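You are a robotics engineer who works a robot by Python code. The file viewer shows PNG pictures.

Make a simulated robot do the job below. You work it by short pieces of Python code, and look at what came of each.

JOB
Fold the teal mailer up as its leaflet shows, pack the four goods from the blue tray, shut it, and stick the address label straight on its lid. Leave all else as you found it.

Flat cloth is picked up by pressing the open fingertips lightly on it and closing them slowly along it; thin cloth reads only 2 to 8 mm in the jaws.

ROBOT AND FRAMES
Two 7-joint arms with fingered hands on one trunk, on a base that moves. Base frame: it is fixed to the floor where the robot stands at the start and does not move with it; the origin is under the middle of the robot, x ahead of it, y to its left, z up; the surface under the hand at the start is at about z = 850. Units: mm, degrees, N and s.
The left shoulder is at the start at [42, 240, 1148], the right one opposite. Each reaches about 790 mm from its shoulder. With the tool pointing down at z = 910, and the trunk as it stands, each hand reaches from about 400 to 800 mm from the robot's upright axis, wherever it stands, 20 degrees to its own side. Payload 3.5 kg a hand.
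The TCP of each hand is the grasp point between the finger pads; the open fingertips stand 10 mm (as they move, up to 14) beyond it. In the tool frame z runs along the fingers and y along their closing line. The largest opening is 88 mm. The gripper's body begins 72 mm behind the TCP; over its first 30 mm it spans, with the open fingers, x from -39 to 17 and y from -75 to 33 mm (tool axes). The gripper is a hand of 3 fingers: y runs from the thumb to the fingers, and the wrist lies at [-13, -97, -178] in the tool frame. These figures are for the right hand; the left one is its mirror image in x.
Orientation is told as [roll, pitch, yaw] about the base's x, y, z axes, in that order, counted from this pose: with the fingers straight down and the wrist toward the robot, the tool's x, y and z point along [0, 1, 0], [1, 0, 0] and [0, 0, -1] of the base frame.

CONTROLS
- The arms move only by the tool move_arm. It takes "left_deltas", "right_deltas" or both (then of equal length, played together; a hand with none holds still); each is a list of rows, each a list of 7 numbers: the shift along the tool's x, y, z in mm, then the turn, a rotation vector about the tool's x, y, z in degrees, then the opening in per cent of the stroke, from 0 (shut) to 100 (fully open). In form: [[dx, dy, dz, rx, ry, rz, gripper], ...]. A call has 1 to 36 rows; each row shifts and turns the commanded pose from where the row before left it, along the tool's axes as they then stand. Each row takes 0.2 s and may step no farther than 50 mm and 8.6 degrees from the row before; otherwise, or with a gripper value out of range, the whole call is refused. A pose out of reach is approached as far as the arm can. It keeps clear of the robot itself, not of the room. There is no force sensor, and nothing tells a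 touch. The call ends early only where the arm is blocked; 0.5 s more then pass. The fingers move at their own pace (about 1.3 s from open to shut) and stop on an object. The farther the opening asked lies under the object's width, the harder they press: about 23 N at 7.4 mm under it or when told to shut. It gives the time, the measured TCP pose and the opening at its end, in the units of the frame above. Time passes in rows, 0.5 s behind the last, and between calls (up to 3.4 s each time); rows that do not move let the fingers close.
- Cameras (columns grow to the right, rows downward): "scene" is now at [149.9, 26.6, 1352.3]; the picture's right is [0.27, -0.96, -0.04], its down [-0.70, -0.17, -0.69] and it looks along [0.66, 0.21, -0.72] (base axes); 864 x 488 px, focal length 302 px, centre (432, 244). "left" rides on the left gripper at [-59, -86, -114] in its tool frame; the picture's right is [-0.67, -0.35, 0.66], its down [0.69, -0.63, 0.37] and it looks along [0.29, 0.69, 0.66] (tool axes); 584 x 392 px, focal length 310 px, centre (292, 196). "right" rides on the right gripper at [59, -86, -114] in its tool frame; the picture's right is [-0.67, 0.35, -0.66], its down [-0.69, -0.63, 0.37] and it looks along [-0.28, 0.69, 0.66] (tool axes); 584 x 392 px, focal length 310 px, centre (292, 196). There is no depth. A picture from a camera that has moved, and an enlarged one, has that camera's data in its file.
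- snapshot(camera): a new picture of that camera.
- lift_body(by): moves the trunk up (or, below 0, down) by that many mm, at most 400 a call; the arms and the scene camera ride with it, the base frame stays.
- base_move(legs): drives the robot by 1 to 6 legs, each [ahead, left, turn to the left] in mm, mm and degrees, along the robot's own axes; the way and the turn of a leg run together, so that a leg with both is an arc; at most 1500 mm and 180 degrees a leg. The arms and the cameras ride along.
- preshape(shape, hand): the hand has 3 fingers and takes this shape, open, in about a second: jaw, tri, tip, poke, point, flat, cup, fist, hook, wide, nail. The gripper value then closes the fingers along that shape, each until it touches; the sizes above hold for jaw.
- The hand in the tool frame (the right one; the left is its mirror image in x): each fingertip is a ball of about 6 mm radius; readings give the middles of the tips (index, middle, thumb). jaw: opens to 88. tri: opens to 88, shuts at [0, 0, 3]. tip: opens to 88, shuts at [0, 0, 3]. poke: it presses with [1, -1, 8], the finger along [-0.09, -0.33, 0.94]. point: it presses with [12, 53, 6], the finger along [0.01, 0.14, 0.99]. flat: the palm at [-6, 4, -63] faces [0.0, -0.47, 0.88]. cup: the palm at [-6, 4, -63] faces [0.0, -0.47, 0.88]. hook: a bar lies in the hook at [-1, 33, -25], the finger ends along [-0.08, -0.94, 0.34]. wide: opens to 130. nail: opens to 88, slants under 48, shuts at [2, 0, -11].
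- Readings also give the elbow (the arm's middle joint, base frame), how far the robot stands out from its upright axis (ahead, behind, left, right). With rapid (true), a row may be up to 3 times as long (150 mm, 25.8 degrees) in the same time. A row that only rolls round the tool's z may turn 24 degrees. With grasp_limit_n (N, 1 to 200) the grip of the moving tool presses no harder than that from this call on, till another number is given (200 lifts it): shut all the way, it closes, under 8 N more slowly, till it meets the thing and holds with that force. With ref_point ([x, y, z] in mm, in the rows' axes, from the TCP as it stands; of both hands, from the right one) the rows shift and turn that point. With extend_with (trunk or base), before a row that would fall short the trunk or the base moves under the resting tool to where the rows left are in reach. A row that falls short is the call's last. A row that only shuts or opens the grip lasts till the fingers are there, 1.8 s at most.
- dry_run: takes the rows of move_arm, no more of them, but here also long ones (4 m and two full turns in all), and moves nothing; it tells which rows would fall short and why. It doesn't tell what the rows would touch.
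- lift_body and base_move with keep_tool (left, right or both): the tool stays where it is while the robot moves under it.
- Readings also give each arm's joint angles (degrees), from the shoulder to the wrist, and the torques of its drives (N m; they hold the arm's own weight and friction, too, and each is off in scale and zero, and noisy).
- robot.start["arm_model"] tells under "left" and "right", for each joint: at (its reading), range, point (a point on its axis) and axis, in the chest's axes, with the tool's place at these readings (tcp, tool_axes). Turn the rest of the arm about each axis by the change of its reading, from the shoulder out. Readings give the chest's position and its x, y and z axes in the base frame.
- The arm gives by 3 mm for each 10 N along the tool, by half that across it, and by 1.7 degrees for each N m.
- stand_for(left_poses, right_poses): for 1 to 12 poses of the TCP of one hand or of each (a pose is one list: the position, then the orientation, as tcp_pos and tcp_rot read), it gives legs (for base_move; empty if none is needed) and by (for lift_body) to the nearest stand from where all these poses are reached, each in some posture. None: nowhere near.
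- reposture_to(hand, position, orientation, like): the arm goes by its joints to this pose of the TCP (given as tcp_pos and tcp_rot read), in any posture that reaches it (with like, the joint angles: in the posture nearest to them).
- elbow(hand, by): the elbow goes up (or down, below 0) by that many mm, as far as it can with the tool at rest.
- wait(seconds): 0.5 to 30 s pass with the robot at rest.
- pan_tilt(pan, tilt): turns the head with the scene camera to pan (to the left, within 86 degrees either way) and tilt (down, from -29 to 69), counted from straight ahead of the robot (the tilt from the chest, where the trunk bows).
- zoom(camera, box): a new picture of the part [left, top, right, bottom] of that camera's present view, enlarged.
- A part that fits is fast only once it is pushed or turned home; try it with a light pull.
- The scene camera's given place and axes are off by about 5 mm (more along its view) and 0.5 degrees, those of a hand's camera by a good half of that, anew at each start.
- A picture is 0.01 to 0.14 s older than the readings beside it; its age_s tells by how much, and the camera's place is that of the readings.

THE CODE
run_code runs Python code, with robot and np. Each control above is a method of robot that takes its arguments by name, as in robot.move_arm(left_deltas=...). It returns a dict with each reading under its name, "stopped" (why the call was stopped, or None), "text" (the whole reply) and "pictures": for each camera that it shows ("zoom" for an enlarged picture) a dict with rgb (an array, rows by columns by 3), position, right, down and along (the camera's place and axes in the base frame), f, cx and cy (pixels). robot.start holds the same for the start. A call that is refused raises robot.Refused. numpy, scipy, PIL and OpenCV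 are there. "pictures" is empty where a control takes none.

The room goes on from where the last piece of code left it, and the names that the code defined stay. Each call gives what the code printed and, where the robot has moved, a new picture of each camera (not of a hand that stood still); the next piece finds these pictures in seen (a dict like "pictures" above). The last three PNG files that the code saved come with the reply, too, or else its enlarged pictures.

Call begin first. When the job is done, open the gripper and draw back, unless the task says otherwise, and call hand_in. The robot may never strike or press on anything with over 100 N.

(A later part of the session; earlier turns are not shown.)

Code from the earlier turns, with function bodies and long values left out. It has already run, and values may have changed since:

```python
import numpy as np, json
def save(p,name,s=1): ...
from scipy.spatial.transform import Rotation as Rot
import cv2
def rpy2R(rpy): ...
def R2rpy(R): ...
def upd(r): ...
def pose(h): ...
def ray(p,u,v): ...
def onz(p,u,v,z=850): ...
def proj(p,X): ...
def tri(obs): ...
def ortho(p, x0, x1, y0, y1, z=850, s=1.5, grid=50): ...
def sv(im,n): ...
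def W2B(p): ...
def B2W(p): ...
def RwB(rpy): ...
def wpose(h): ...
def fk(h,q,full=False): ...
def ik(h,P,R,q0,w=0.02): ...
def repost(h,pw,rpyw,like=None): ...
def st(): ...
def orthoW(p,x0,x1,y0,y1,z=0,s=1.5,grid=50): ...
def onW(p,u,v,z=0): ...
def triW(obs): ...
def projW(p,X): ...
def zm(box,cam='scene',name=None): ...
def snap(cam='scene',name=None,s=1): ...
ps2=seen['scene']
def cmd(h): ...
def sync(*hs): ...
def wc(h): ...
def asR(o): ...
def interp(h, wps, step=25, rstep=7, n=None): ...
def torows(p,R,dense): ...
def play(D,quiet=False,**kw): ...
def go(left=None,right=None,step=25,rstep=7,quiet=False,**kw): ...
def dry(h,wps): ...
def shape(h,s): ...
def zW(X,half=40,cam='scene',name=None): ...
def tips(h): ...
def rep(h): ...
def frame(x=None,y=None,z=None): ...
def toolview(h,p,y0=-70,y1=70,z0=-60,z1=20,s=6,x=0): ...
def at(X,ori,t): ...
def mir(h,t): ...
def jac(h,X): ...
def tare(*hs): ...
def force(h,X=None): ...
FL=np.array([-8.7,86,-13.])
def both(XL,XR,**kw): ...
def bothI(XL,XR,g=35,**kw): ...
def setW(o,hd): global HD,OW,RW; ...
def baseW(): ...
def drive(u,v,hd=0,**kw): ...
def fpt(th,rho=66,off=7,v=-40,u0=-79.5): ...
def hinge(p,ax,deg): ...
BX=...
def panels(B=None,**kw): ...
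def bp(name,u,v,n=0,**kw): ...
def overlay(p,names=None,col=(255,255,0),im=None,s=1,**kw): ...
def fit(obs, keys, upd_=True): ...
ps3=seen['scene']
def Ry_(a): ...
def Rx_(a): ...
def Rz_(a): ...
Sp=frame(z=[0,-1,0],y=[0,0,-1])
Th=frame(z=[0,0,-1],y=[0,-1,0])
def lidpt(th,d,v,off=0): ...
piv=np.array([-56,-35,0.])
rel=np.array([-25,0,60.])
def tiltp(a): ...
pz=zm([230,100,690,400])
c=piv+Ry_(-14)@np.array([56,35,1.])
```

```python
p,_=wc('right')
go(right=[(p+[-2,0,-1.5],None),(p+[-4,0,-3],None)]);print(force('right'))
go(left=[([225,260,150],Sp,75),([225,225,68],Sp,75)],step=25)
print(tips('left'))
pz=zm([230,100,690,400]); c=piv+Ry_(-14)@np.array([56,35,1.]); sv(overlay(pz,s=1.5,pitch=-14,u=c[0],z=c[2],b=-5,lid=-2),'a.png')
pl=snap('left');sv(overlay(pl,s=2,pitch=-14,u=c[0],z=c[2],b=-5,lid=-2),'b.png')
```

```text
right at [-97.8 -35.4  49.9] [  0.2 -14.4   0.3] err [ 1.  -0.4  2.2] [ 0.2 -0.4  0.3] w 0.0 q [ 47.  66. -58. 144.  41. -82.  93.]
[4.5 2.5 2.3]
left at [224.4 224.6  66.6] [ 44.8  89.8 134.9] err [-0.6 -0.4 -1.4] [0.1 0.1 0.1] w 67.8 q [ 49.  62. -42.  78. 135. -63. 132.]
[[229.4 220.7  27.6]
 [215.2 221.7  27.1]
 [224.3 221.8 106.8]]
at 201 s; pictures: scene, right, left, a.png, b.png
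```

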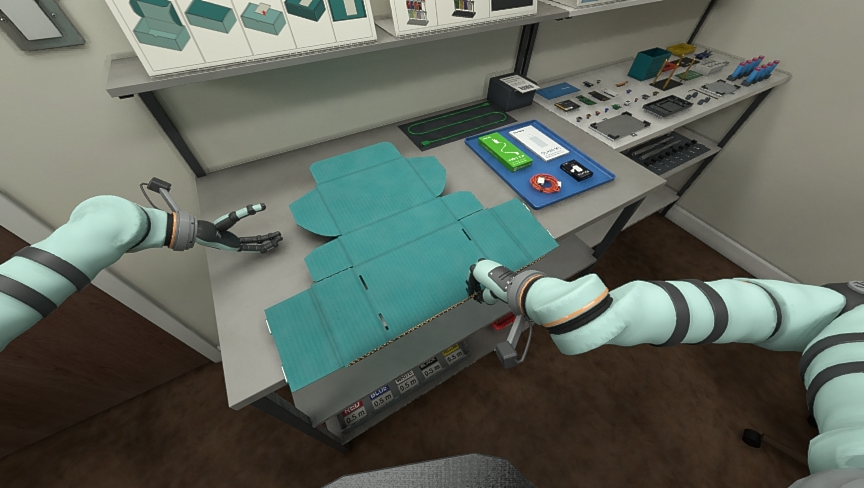

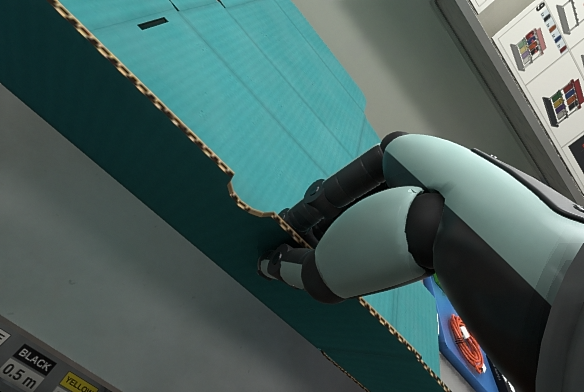

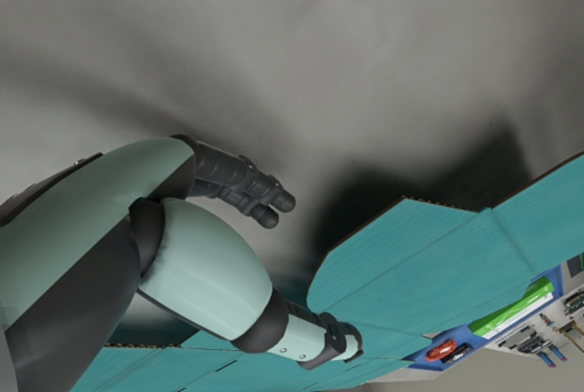

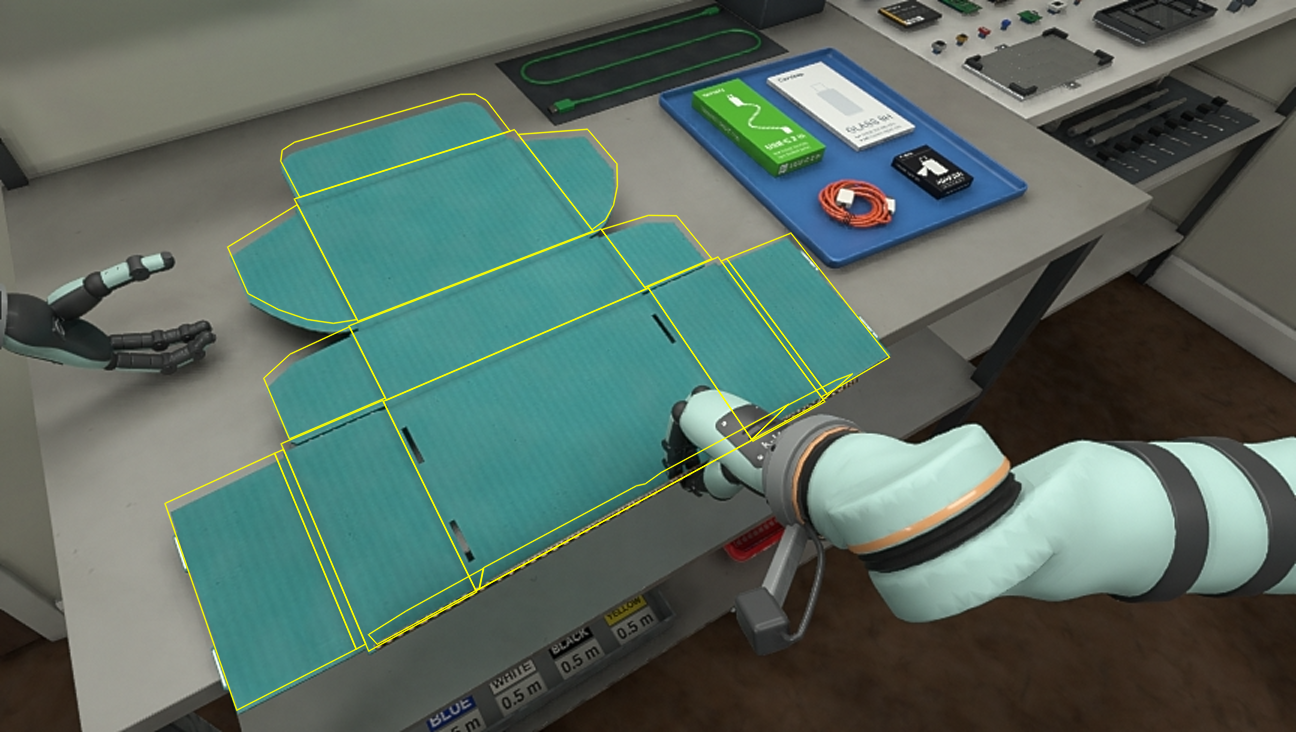

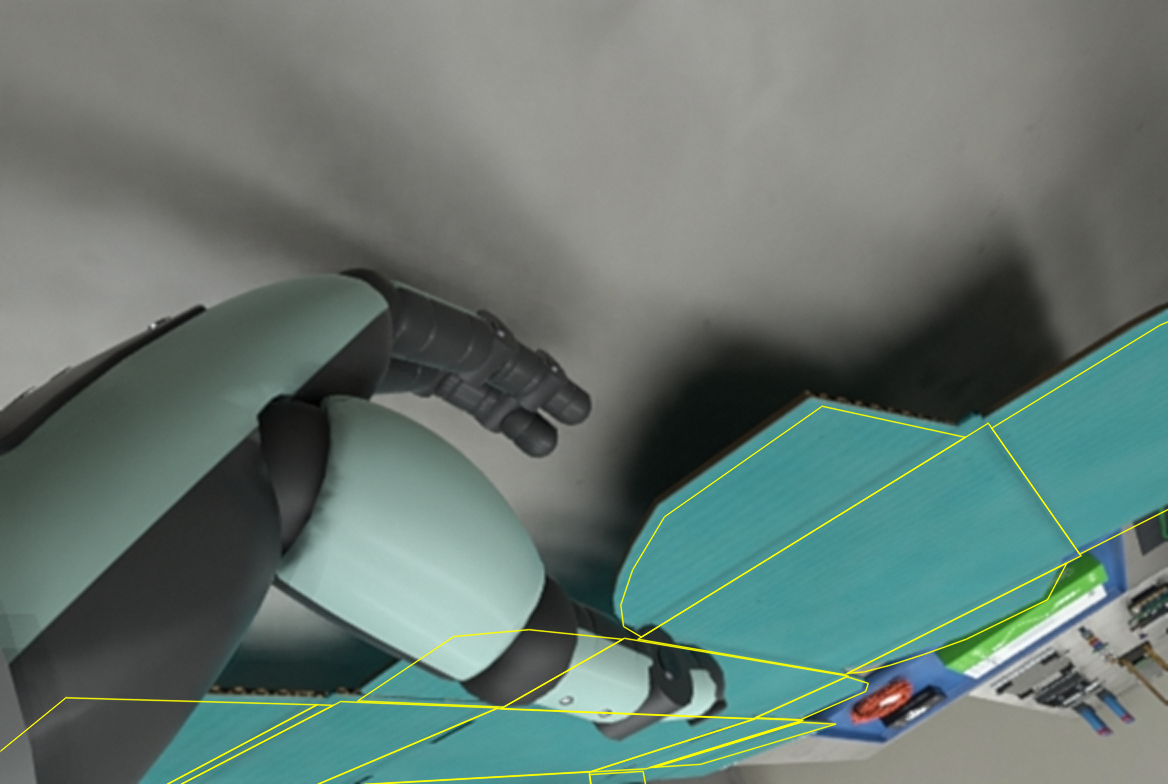

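```python
go(left=[([205,200,67],None),([205,128,67],None)],step=12)
go(right=[tiltp(a) for a in np.arange(13,3,-1.5)]+[([-84,-35,59],[0,-3,0])])
go(right=[(None,None,45)],quiet=True)
go(right=[([-84,-35,130],[0,0,0])],step=15)
pz=zm([230,100,690,400]); sv(overlay(pz,s=1.5,pitch=-7,z=8),'a.png')
```

```text
left at [202.8 126.4  64.7] [ 41.3  89.8 131.4] err [-2.2 -1.6 -2.3] [0.2 0.1 0.1] w 67.8 q [ 56.  53. -49.  79. 123. -54. 143.]
right at [-82.9 -35.7  58.5] [ 0.2 -3.1  0. ] err [ 1.1 -0.7 -0.5] [ 0.2 -0.1  0. ] w 0.0 q [ 58.  63. -59. 138.  63. -87.  91.]
right at [-82.7 -34.  130.9] [ 0.3 -0.2 -0.1] err [1.3 1.  0.9] [ 0.3 -0.2 -0.1] w 36.6 q [ 71.  67. -55. 138.  84. -93.  93.]
at 209 s; pictures: scene, right, left, a.png
```

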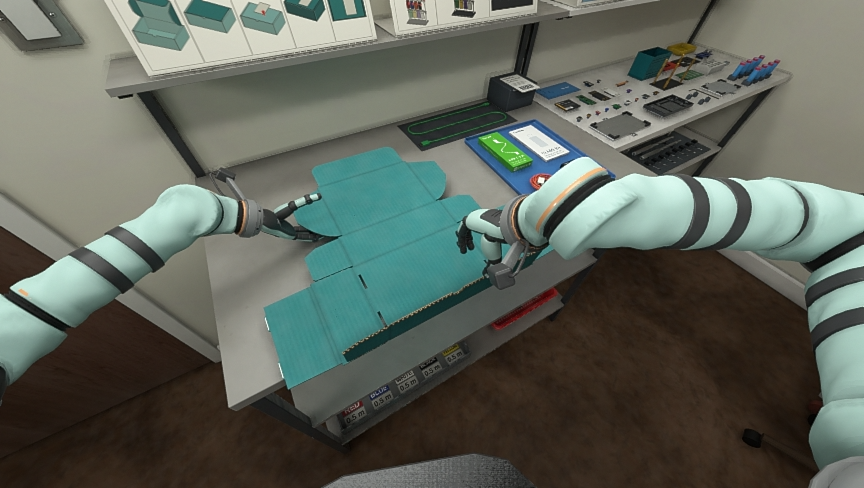

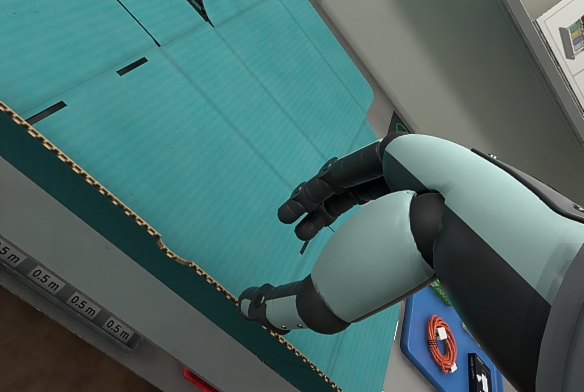

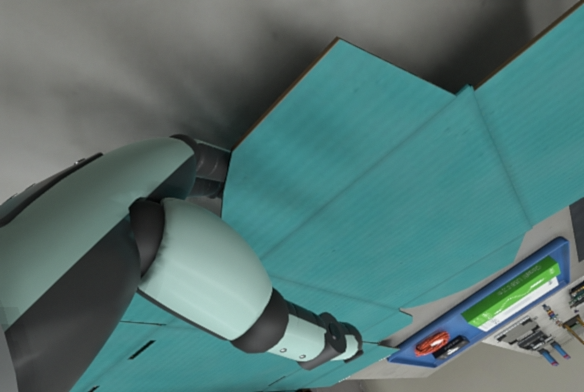

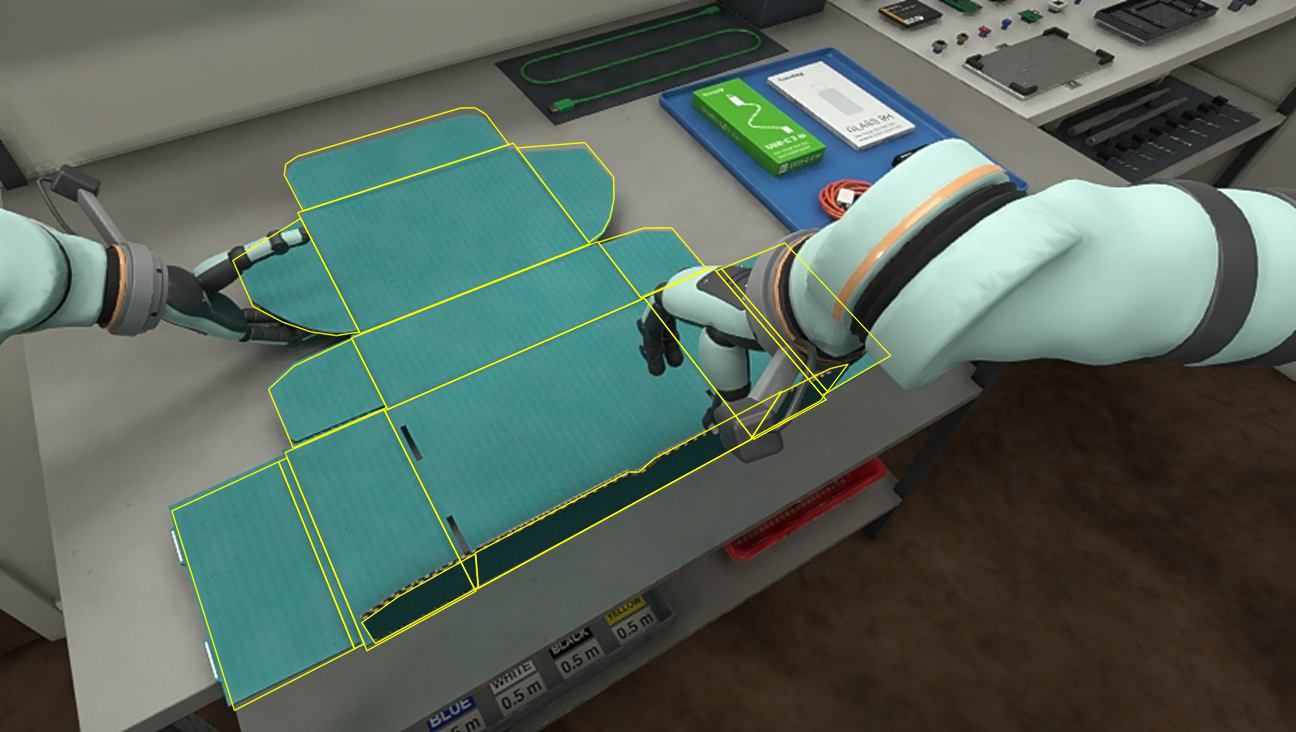

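```python
go(right=[([-60,-10,150],[0,0,30],100),([0,15,130],[0,0,65]),([0,15,35],None)],step=25);tare('right')
go(right=[([0,15,7],None)],step=4);print(force('right'))
go(right=[([0,15,5],None)],step=4);print(force('right'))
tare('left')
pz=zm([230,100,690,400]); sv(overlay(pz,s=1.5,b=15),'a.png')
```

```text
right at [-0.1 15.2 35.9] [ 0.2 -0.1 65. ] err [-0.1  0.2  0.9] [0.2 0.1 0. ] w 81.2 q [ 62.  43. -52.  98. 108. -77.  -9.]
right at [ 0.9 13.6 11.5] [ 0.  -0.9 64.8] err [ 0.9 -1.4  4.5] [ 0.8 -0.4 -0.2] w 81.3 q [ 59.  42. -52.  96. 106. -74. -13.]
[ 1.2 -0.2 11.6]
right at [ 2.1 15.5 11.1] [-0.1 -1.2 64.9] err [2.1 0.5 6.1] [ 1.  -0.6 -0.1] w 80.2 q [ 59.  42. -51.  96. 106. -74. -13.]
[ 1.8  0.1 14.9]
at 215 s; pictures: scene, right, left, a.png
```

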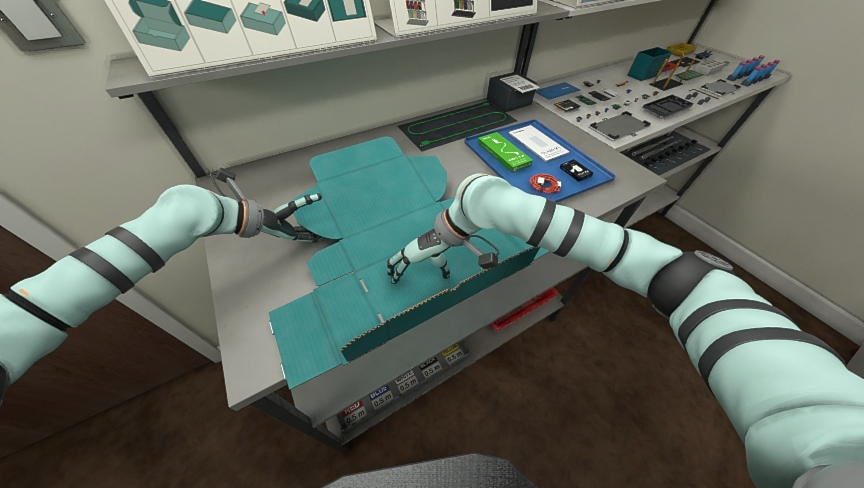

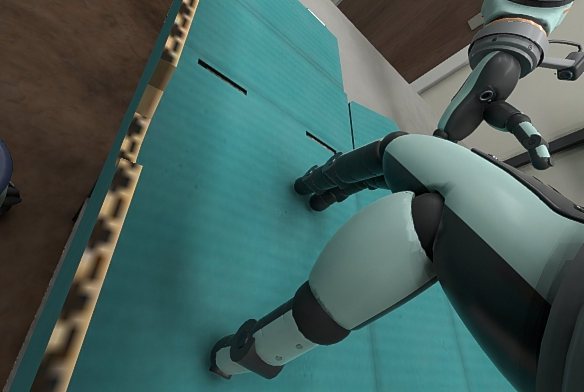

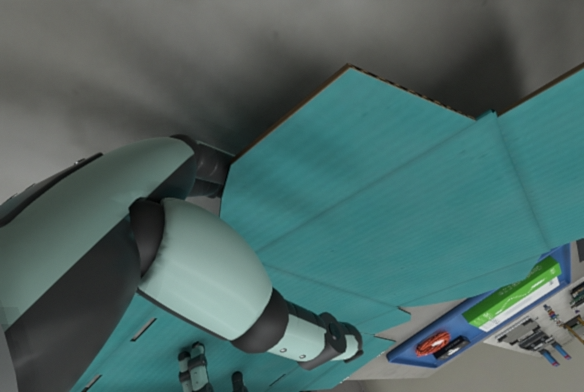

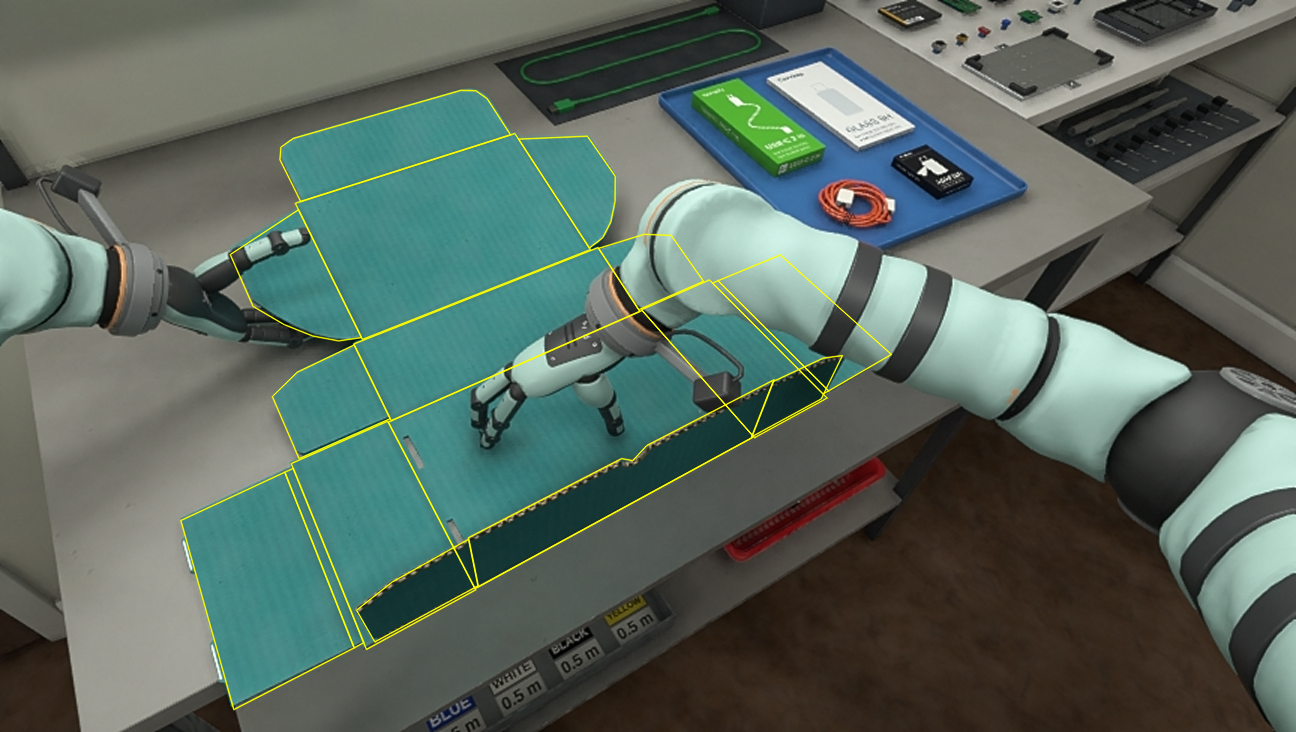

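```python
CP=np.array([2,33,-3.])
def spat(th,d=124,v=130,ro=None):
    R=Ry_(-(th if ro is None else ro))@Sp; return (at(lidpt(th,d,v),R,CP),R)
print(spat(15,ro=0)[0],wc('left')[0])
go(left=[spat(20,ro=6),spat(25,ro=14),spat(30,ro=22),spat(35,ro=30)]+[spat(a) for a in np.arange(40,61,4)],step=12)
print(force('left'),force('right'))
pz=zm([230,60,690,360]); sv(overlay(pz,s=1.5,b=57,lid=8),'a.png')
```

```text
[201.8 127.   66.1] [205. 128.  67.]
left at [113.7 126.8 125.2] [-89.5  30.1   0.4] err [-0.8 -0.2 -1.4] [0.4 0.1 0.1] w 66.9 q [ 30.  46. -29. 120.  37. -45. 154.]
[ 2.6 -4.1 -2.4] [ 0.9  0.3 16. ]
at 221 s; pictures: scene, left, a.png
```

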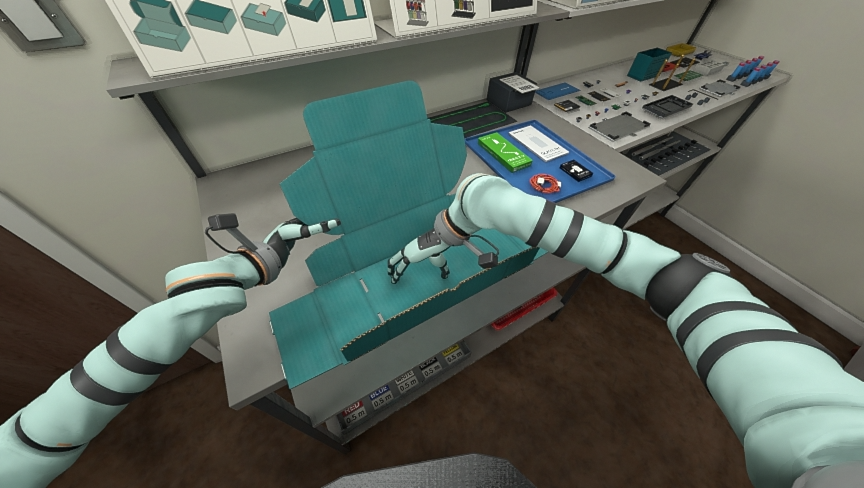

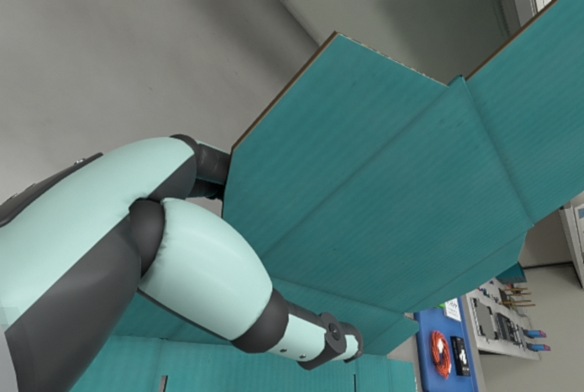

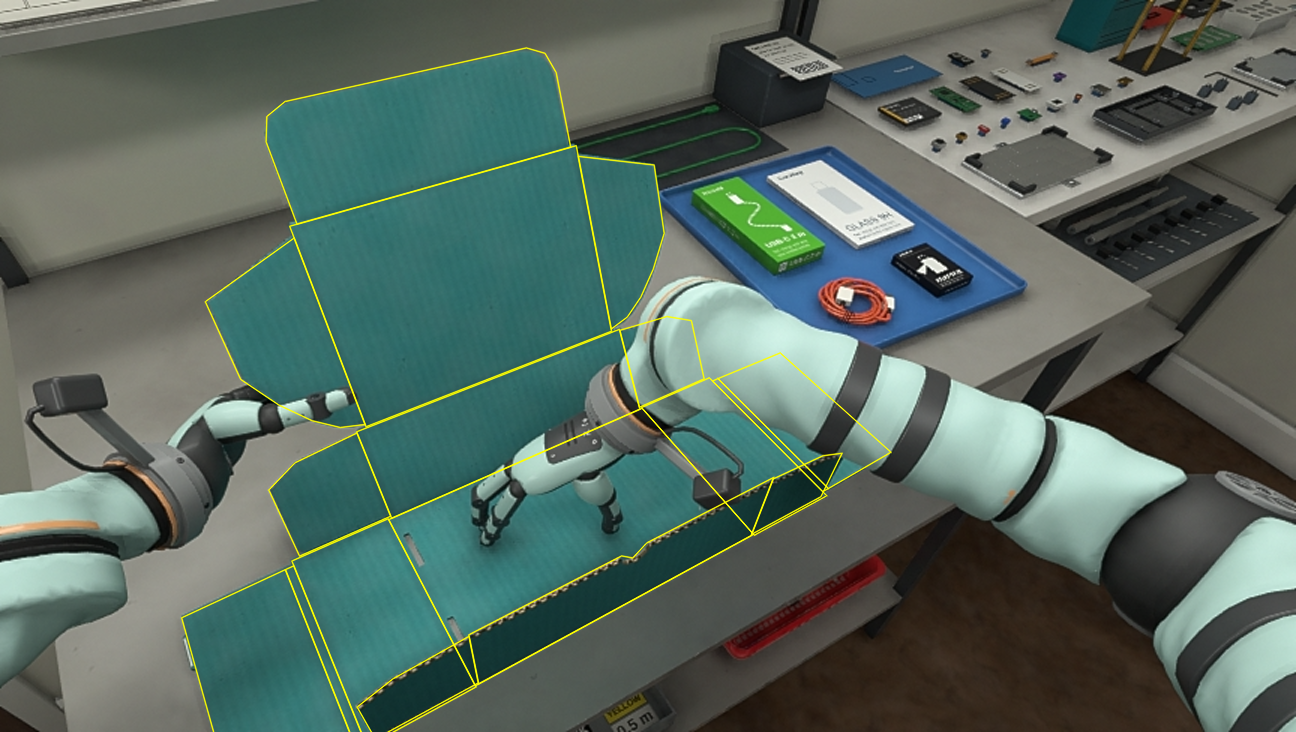

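```python
w=[spat(a,ro=60+(a-60)*0.5) for a in np.arange(64,105,4)]
print(dry('left',w))
go(left=w,step=12)
print(force('left'),force('right'))
pz=zm([200,30,660,360]); sv(overlay(pz,s=1.5,b=98,lid=14),'a.png')
```

```text
every row is in reach
left fingertips at the last pose, as now bent (base frame): [[297.0, 695.0, 976.0], [295.0, 695.0, 961.0], [220.0, 681.0, 982.0]]
left at [ 16.1 125.4 127.8] [-90.   8.   0.] err [-1.5 -1.6 -0.1] [ 0. -0. -0.] w 66.3 q [ 12.  33. -30. 133.   7. -41. 140.]
[ 14.9 -24.1   1.2] [ 1.3 -0.  15.1]
at 226 s; pictures: scene, left, a.png
```

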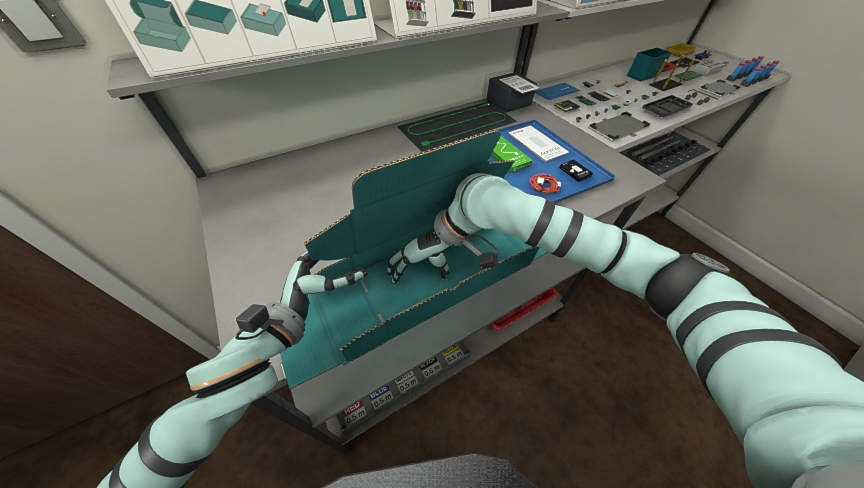

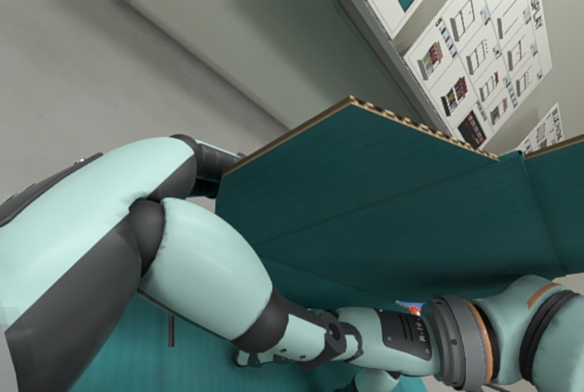

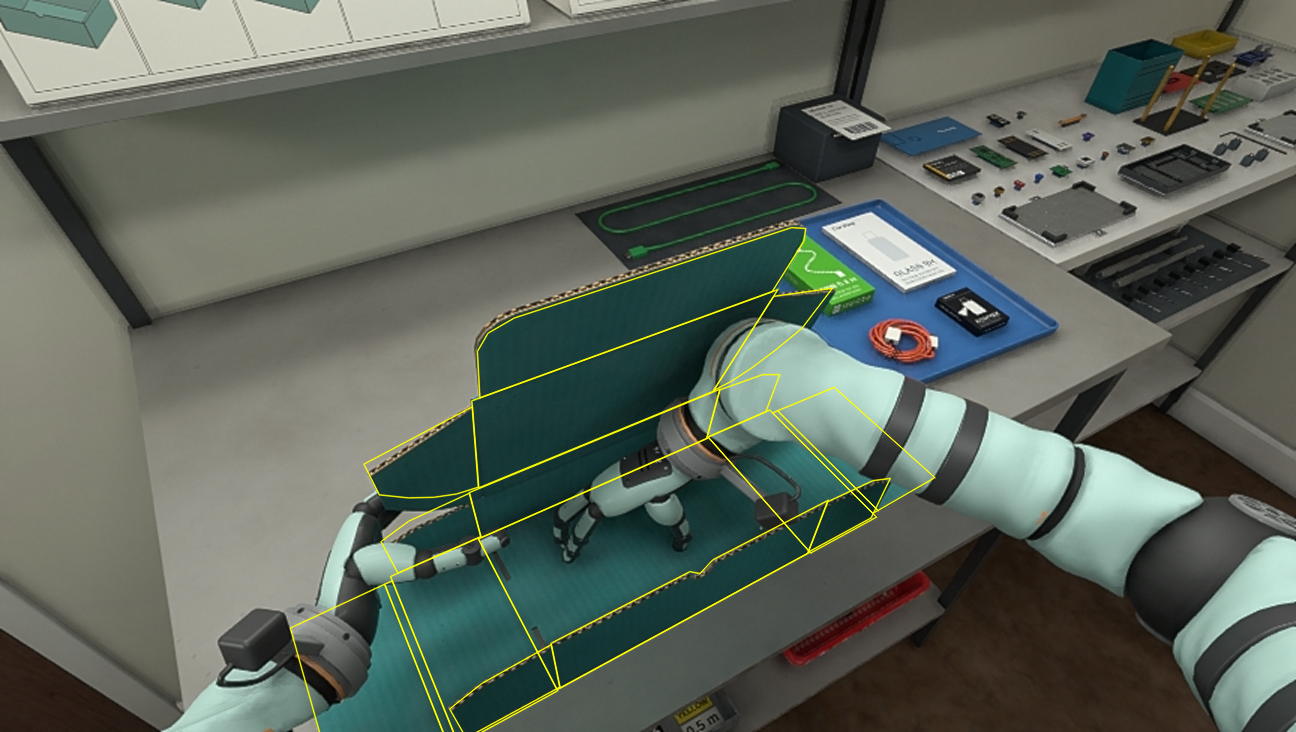

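```python
go(left=[spat(a,ro=60+(a-60)*0.5) for a in np.arange(96,55,-8)],step=20,quiet=True)
p,R=wc('left'); go(left=[(p+[0,60,0],None),(p+[0,150,20],None)],step=25)
pz=zm([200,30,660,360]); sv(overlay(pz,s=1.5,b=62,lid=0),'a.png');pl=snap('left');sv(overlay(pl,s=2,b=62,lid=0),'b.png')
```

```text
left at [122.  276.  142.9] [-90.   31.9   0. ] err [-0.5 -1.  -0.1] [ 0.  -0.1 -0. ] w 66.9 q [  9.  77. -16. 124.  58. -17. 139.]
at 234 s; pictures: scene, left, a.png, b.png
```

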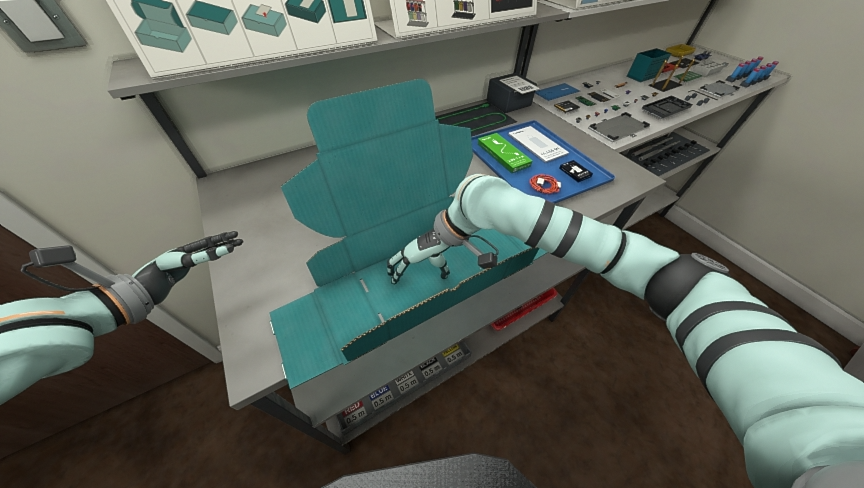

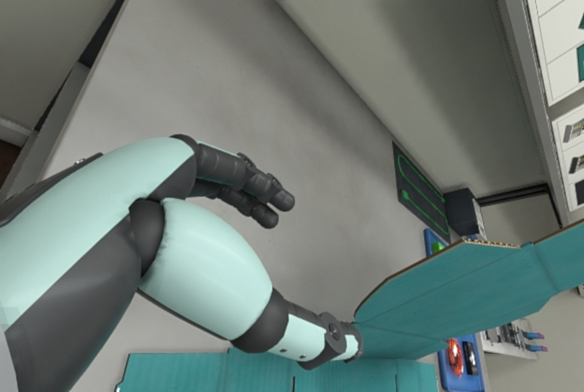

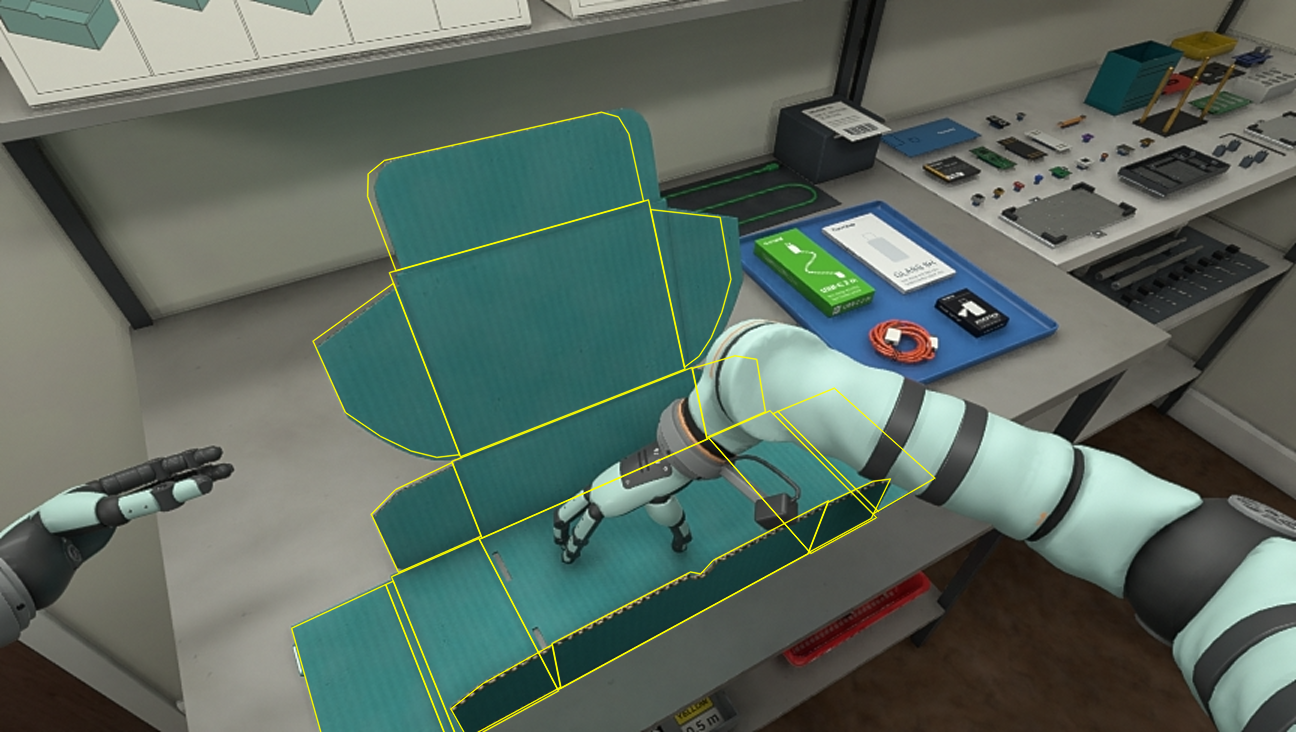

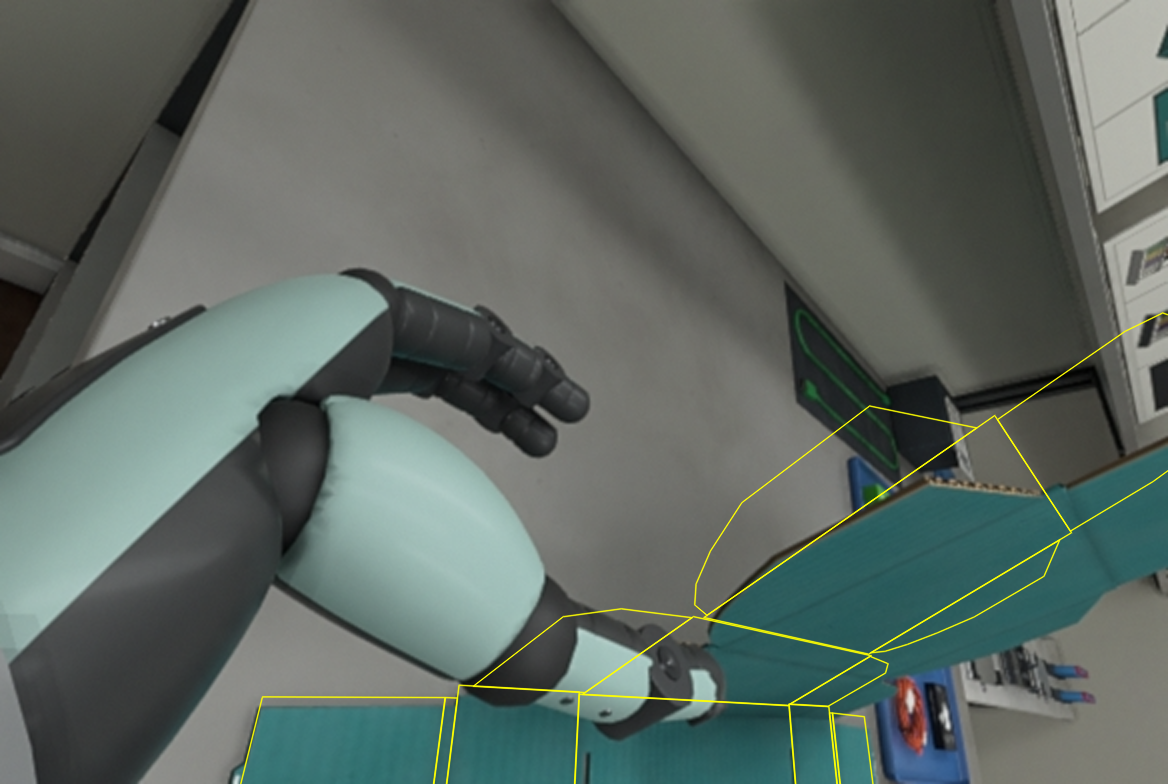

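```python
BX.update(b=68,lid=2,dl=8)
go(right=[([0,15,40],None),([-20,0,130],None),([-60,-60,170],[0,0,45])],left=[([80,330,200],None)],step=25)
drive(-385,275,-28)
shape('left','flat')
FLl=mir('left',FL)
def flatR(h,f,n):
    f=np.array(f,float);f/=np.linalg.norm(f);n=np.array(n,float);n-=f*(f@n);n/=np.linalg.norm(n)
    y=0.854*f-0.52*n;z=0.52*f+0.854*n
    return frame(z=z,y=y)
def push2(th,v=60,rho=52,off=7.5,sl=15,an=12,ro=None):
    t=np.radians(th if ro is None else ro);es=np.array([np.cos(t),0,np.sin(t)]);no=np.array([np.sin(t),0,-np.cos(t)])
    f=np.array([0,-1,0])-np.tan(np.radians(sl))*es-np.tan(np.radians(an))*no
    R=flatR('left',f,-no);return (at(lidpt(th,rho,v,off),R,FLl),R)
w=[push2(68,v=230,off=20),push2(68,off=20),push2(90),push2(115),push2(138)]
print(dry('left',w))
for p,R in w: print(p+R@[13,-97,-178],p+R@[-65,-88,-117])
Rh=rpy2R([0,0,52])@Ry_(-15);print(Rh@[-13,-97,-178],Rh@[65,-88,-117])
print(dry('right',[([-20,15,130],Rh),([-20,15,7],Rh)]));st()
```

```text
left at [ 77.7 327.7 198.2] [-89.7  31.9   0.2] err [-2.3 -2.3 -1.8] [ 0.3 -0.1  0. ] w 66.9 q [-30.  92.  22. 133.  63.  -5. 140.]
right at [-57.7 -61.2 169.5] [ 0.  -0.2 45.2] err [ 2.3 -1.2 -0.5] [ 0.1 -0.1  0.2] w 83.8 q [ 67.  68. -43. 118. 117. -78.  16.]
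base [-385.9  274.9  -28. ] None
every row is in reach
left fingertips at the last pose, as now bent (base frame): [[286.0, 632.0, 906.0], [299.0, 632.0, 889.0], [258.0, 657.0, 939.0]]
[225.3 451.3  57.5] [200.3 403.  140.8]
[225.3 281.3  57.5] [200.3 233.  140.8]
[181.  281.3 107.8] [126.6 233.  175.7]
[126.4 281.3 140.5] [ 48.5 233.  179. ]
[ 68.2 281.3 147.6] [-18.6 233.  152.5]
[-86.1 -55.8 175.3] [-127.5  -12.    96.2]
every row is in reach
right fingertips at the last pose, as now bent (base frame): [[260.0, 620.0, 854.0], [273.0, 614.0, 857.0], [218.0, 530.0, 857.0]]
left W [115.9 312.9 199. ] [-89.7  32.   -5.4] w 80.7 flat q [-30.  92.  22. 133.  63.  -5. 140.] elb [-101.  734.  316.]
right W [-55.  -60.8 168.3] [ 0.1 -0.2 39.8] w 83.8 jaw q [ 67.  68. -43. 118. 117. -78.  16.] elb [-372. -265.  283.]
t 242.1 stopped None chest [-373.9  266.9  298.5]
at 242 s; pictures: scene, right, left
```

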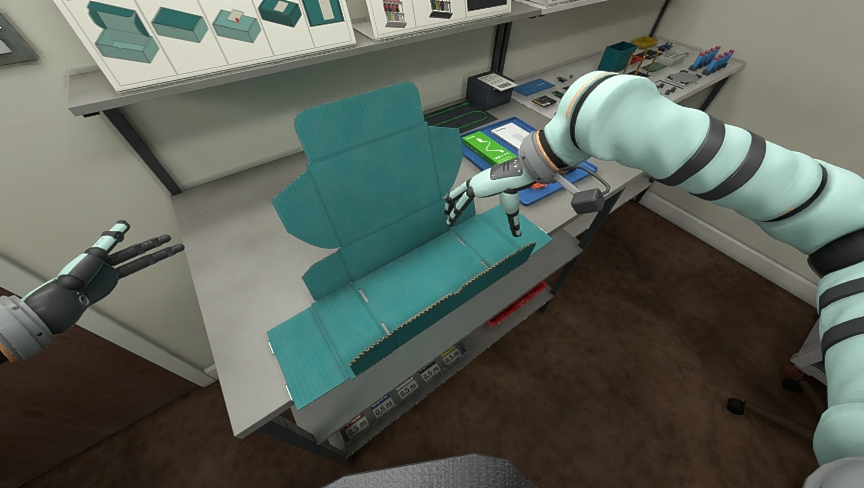

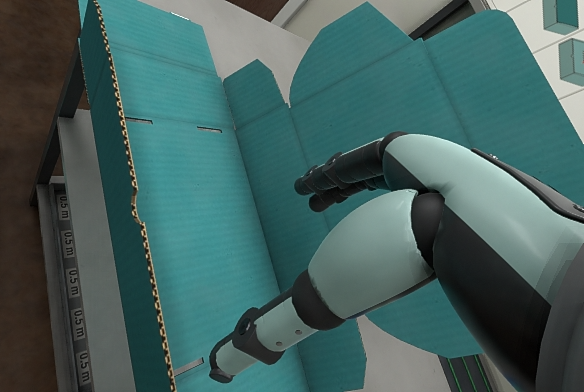

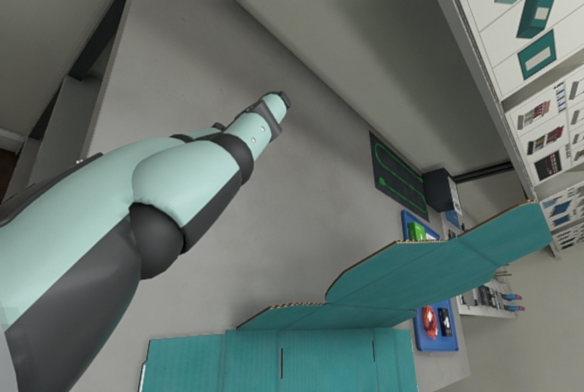

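```python
def chain(pts,n=3):
    out=[]
    for a,b in zip(pts[:-1],pts[1:]):
        for t in np.linspace(0,1,n+1)[:-1]: out.append(np.array(a,float)*(1-t)+np.array(b,float)*t)
    out.append(np.array(pts[-1],float));return out
def handsph(h,shp='jaw',g=100):
    D={}
    k=g/100.
    if shp=='jaw':
        y=6+44*k
        D['index']=chain([(6,28,-64,7),(6,27+17*k,-25,6.5),(5,y+(1-k)*9,-9,6),(5,y,3,6)])
        D['middle']=chain([(-10,30,-66,7),(-10,33+18*k,-28,6.5),(-9,y+(1-k)*11+1,-10,6),(-9,y,3,6)])
        D['thumb']=chain([(0,-24,-72,13),(0,-24-4*k,-55,13),(0,-28-7*k,-39,9),(0,-17-28*k,-11,7),(0,-7-43*k,2,6.3)])
    elif shp=='nail':
        y=5+45*k
        D['index']=chain([(5,28,-64,7),(2,y+20,-36,6.5),(1,y+13,-15,6),(1,y,-11,6.5)])
        D['middle']=chain([(-10,30,-66,7),(-9,27,-24,6.5),(-8,2,-25,6),(-8,-3,-39,6)])
        D['thumb']=chain([(0,-24,-72,13),(0,-27,-55,13),(0,-36,-45,9),(1,-y-19,-17,7),(1,-y,-11,6.5)])
    elif shp=='flat':
        D['index']=chain([(6,28,-64,7),(8,58,-40,6.5),(10,80,-19,6)],4)
        D['middle']=chain([(-10,30,-66,7),(-9,63,-38,6.5),(-9,86,-13,6)],4)
        D['thumb']=chain([(8,-20,-74,13),(20,-8,-66,12),(28,6,-55,8),(41,44,-38,6.3)])
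    elif shp=='point':
        D['index']=chain([(6,28,-64,7),(9,44,-28,6.5),(12,54,0,6)],4)
        D['middle']=chain([(-10,30,-66,7),(-9,20,-26,6.5),(-8,-3,-28,6),(-8,-7,-43,6)])
        D['thumb']=chain([(2,-22,-72,13),(8,-16,-55,12),(12,-10,-40,9),(15,12,-20,7),(17,29,-22,6.3)])
    D['palm']=sum([chain([(x,20,-70,10),(x,-10,-82,12),(x*0.8-3,-35,-98,13)]) for x in (-11,7)],[])
    ax=np.array([0,0.6,0.8]);e1=np.array([1,0,0.]);e2=np.cross(ax,e1)
    D['flange']=[np.r_[np.array([-13,-52,-119.])+21*(np.cos(a)*e1+np.sin(a)*e2),12] for a in np.arange(0,6.28,0.785)]+[np.array([-13,-68,-142,27.])]
    D['wrist']=[np.array([-13,-97,-178,43.])]
    D['cam']=chain([(15,-65,-110,6),(50,-88,-118,6)])+[np.array([63,-90,-120,20.])]
    out=[]
    for k_,L in D.items():
        for s in L: out.append((k_,mir(h,s[:3]),s[3]))
    return out
def pdist(P2,poly):
    c=np.array(poly,np.float32).reshape(-1,1,2)
    return np.array([max(0,-cv2.pointPolygonTest(c,(float(a),float(b)),True)) for a,b in P2])
def clear(h,p,R,shp='jaw',g=100,lim=8,show=True,**kw):
    R=asR(R);sp=handsph(h,shp,g);C=np.array([p+R@s[1] for s in sp]);r=np.array([s[2] for s in sp]);nm=np.array([s[0] for s in sp])
    res={}
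    ds={}
    for k,(T,poly) in panels(**kw).items():
        L=(C-T[:3,3])@T[:3,:3];ds[k]=np.hypot(pdist(L[:,:2],poly),L[:,2])-r-1
    ds['TABLE']=np.where((C[:,0]+r>TEDGE)&(C[:,1]-r<366),C[:,2]-r,99)
    for k,d in ds.items():
        for part in set(nm):
            m=d[nm==part].min()
            if m<lim: res[part+'-'+k]=round(float(m))
    if show: print(res)
    return res
TEDGE=-56
for sl,ro,th in ((22,75,68),(25,80,68),(22,90,90),(20,115,115),(20,125,138)):
    p,R=push2(th,sl=sl,ro=ro);print(th,p+R@[13,-97,-178],end=' ');clear('left',p,R,'flat',lim=20,b=th,lid=0 if th<120 else -15)
for ld in (0,-10,-15,-20): clear('right',np.array([-20,15,11.]),Rh,b=138,lid=ld)
```

```text
68 [216.2 273.7 101.6] {'index-b': 2, 'middle-b': 1, 'thumb-lid': 2, 'index-lid': 3, 'middle-lid': 17, 'thumb-dl': 2, 'index-dl': 19}
68 [211.9 269.4 122.2] {'index-b': 0, 'middle-b': 1, 'thumb-lid': -4, 'index-lid': 2, 'palm-lid': 20, 'middle-lid': 15, 'thumb-dl': -4, 'index-dl': 16, 'palm-dl': 18, 'middle-dl': 19, 'cam-dl': 19}
90 [179.2 273.7 134.7] {'index-b': 4, 'middle-b': 1, 'thumb-lid': 10, 'index-lid': 6, 'middle-lid': 19, 'thumb-dl': 11}
115 [117.2 276.2 157.5] {'index-b': 4, 'middle-b': 1, 'thumb-lid': 10, 'index-lid': 6, 'middle-lid': 19, 'thumb-dl': 11}
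138 [ 79.5 276.2 155. ] {'index-b': 9, 'middle-b': 1, 'thumb-lid': 14, 'index-lid': 10, 'thumb-dl': 15}
{'thumb-floor': 1, 'index-floor': -1, 'middle-floor': 2, 'middle-b': 7, 'index-lid': 7, 'palm-lid': -8, 'middle-lid': -6, 'wrist-lid': -12, 'flange-lid': -24, 'wrist-tuck': -31, 'flange-tuck': -15, 'thumb-TABLE': 3, 'index-TABLE': 1, 'middle-TABLE': 4}
{'thumb-floor': 1, 'index-floor': -1, 'middle-floor': 2, 'middle-b': 7, 'palm-lid': 0, 'middle-lid': 0, 'wrist-lid': -9, 'flange-lid': -11, 'wrist-tuck': -25, 'flange-tuck': -3, 'thumb-TABLE': 3, 'index-TABLE': 1, 'middle-TABLE': 4}
{'thumb-floor': 1, 'index-floor': -1, 'middle-floor': 2, 'middle-b': 7, 'palm-lid': 3, 'middle-lid': 3, 'wrist-lid': 0, 'flange-lid': -1, 'wrist-tuck': -9, 'thumb-TABLE': 3, 'index-TABLE': 1, 'middle-TABLE': 4}
{'thumb-floor': 1, 'index-floor': -1, 'middle-floor': 2, 'middle-b': 7, 'palm-lid': 7, 'middle-lid': 6, 'wrist-tuck': 7, 'thumb-TABLE': 3, 'index-TABLE': 1, 'middle-TABLE': 4}
at 242 s; pictures: none, as the robot has not moved
```

```python
go(right=[([-20,15,130],Rh),([-20,15,25],Rh)],step=25);tare('right')
go(right=[([-20,15,3],None)],step=5);print(force('right'))
p,R=push2(68,v=250,off=22,sl=22,ro=72)
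go(left=[(p+[-10,0,80],R),(p,R)],step=30)
go(left=[push2(68,v=60,off=22,sl=22,ro=72)],step=20)
pz=zm([200,30,660,360]); sv(overlay(pz,s=1.5),'a.png')
```

```text
right at [-20.6  13.9  25. ] [-15.1   0.   51.8] err [-0.6 -1.1  0. ] [-0.1 -0.1 -0.2] w 83.8 q [ 55.  49. -54. 118.  77. -69.   9.]
right at [-21.8  13.8   9.9] [-15.4  -0.7  52. ] err [-1.8 -1.2  6.9] [ 0.3 -0.7 -0. ] w 83.7 q [ 53.  48. -54. 117.  74. -67.   6.]
[ 0.8  1.9 11.4]
left at [ 83.8 316.8 174.2] [-99.9  27.1 -69.2] err [-7.6 -0.6 85.5] [ 1.1 -0.4  6.3] w 0.1 q [-67. 146.  25.  86.   7. 104. 121.]
left at [ 83.1 308.6 174.4] [-99.9  27.  -69.2] err [ -8.3 181.2  85.7] [ 1.  -0.5  6.3] w 0.1 q [-67. 147.  25.  86.   8. 102. 122.]
at 250 s; pictures: scene, right, left, a.png
```

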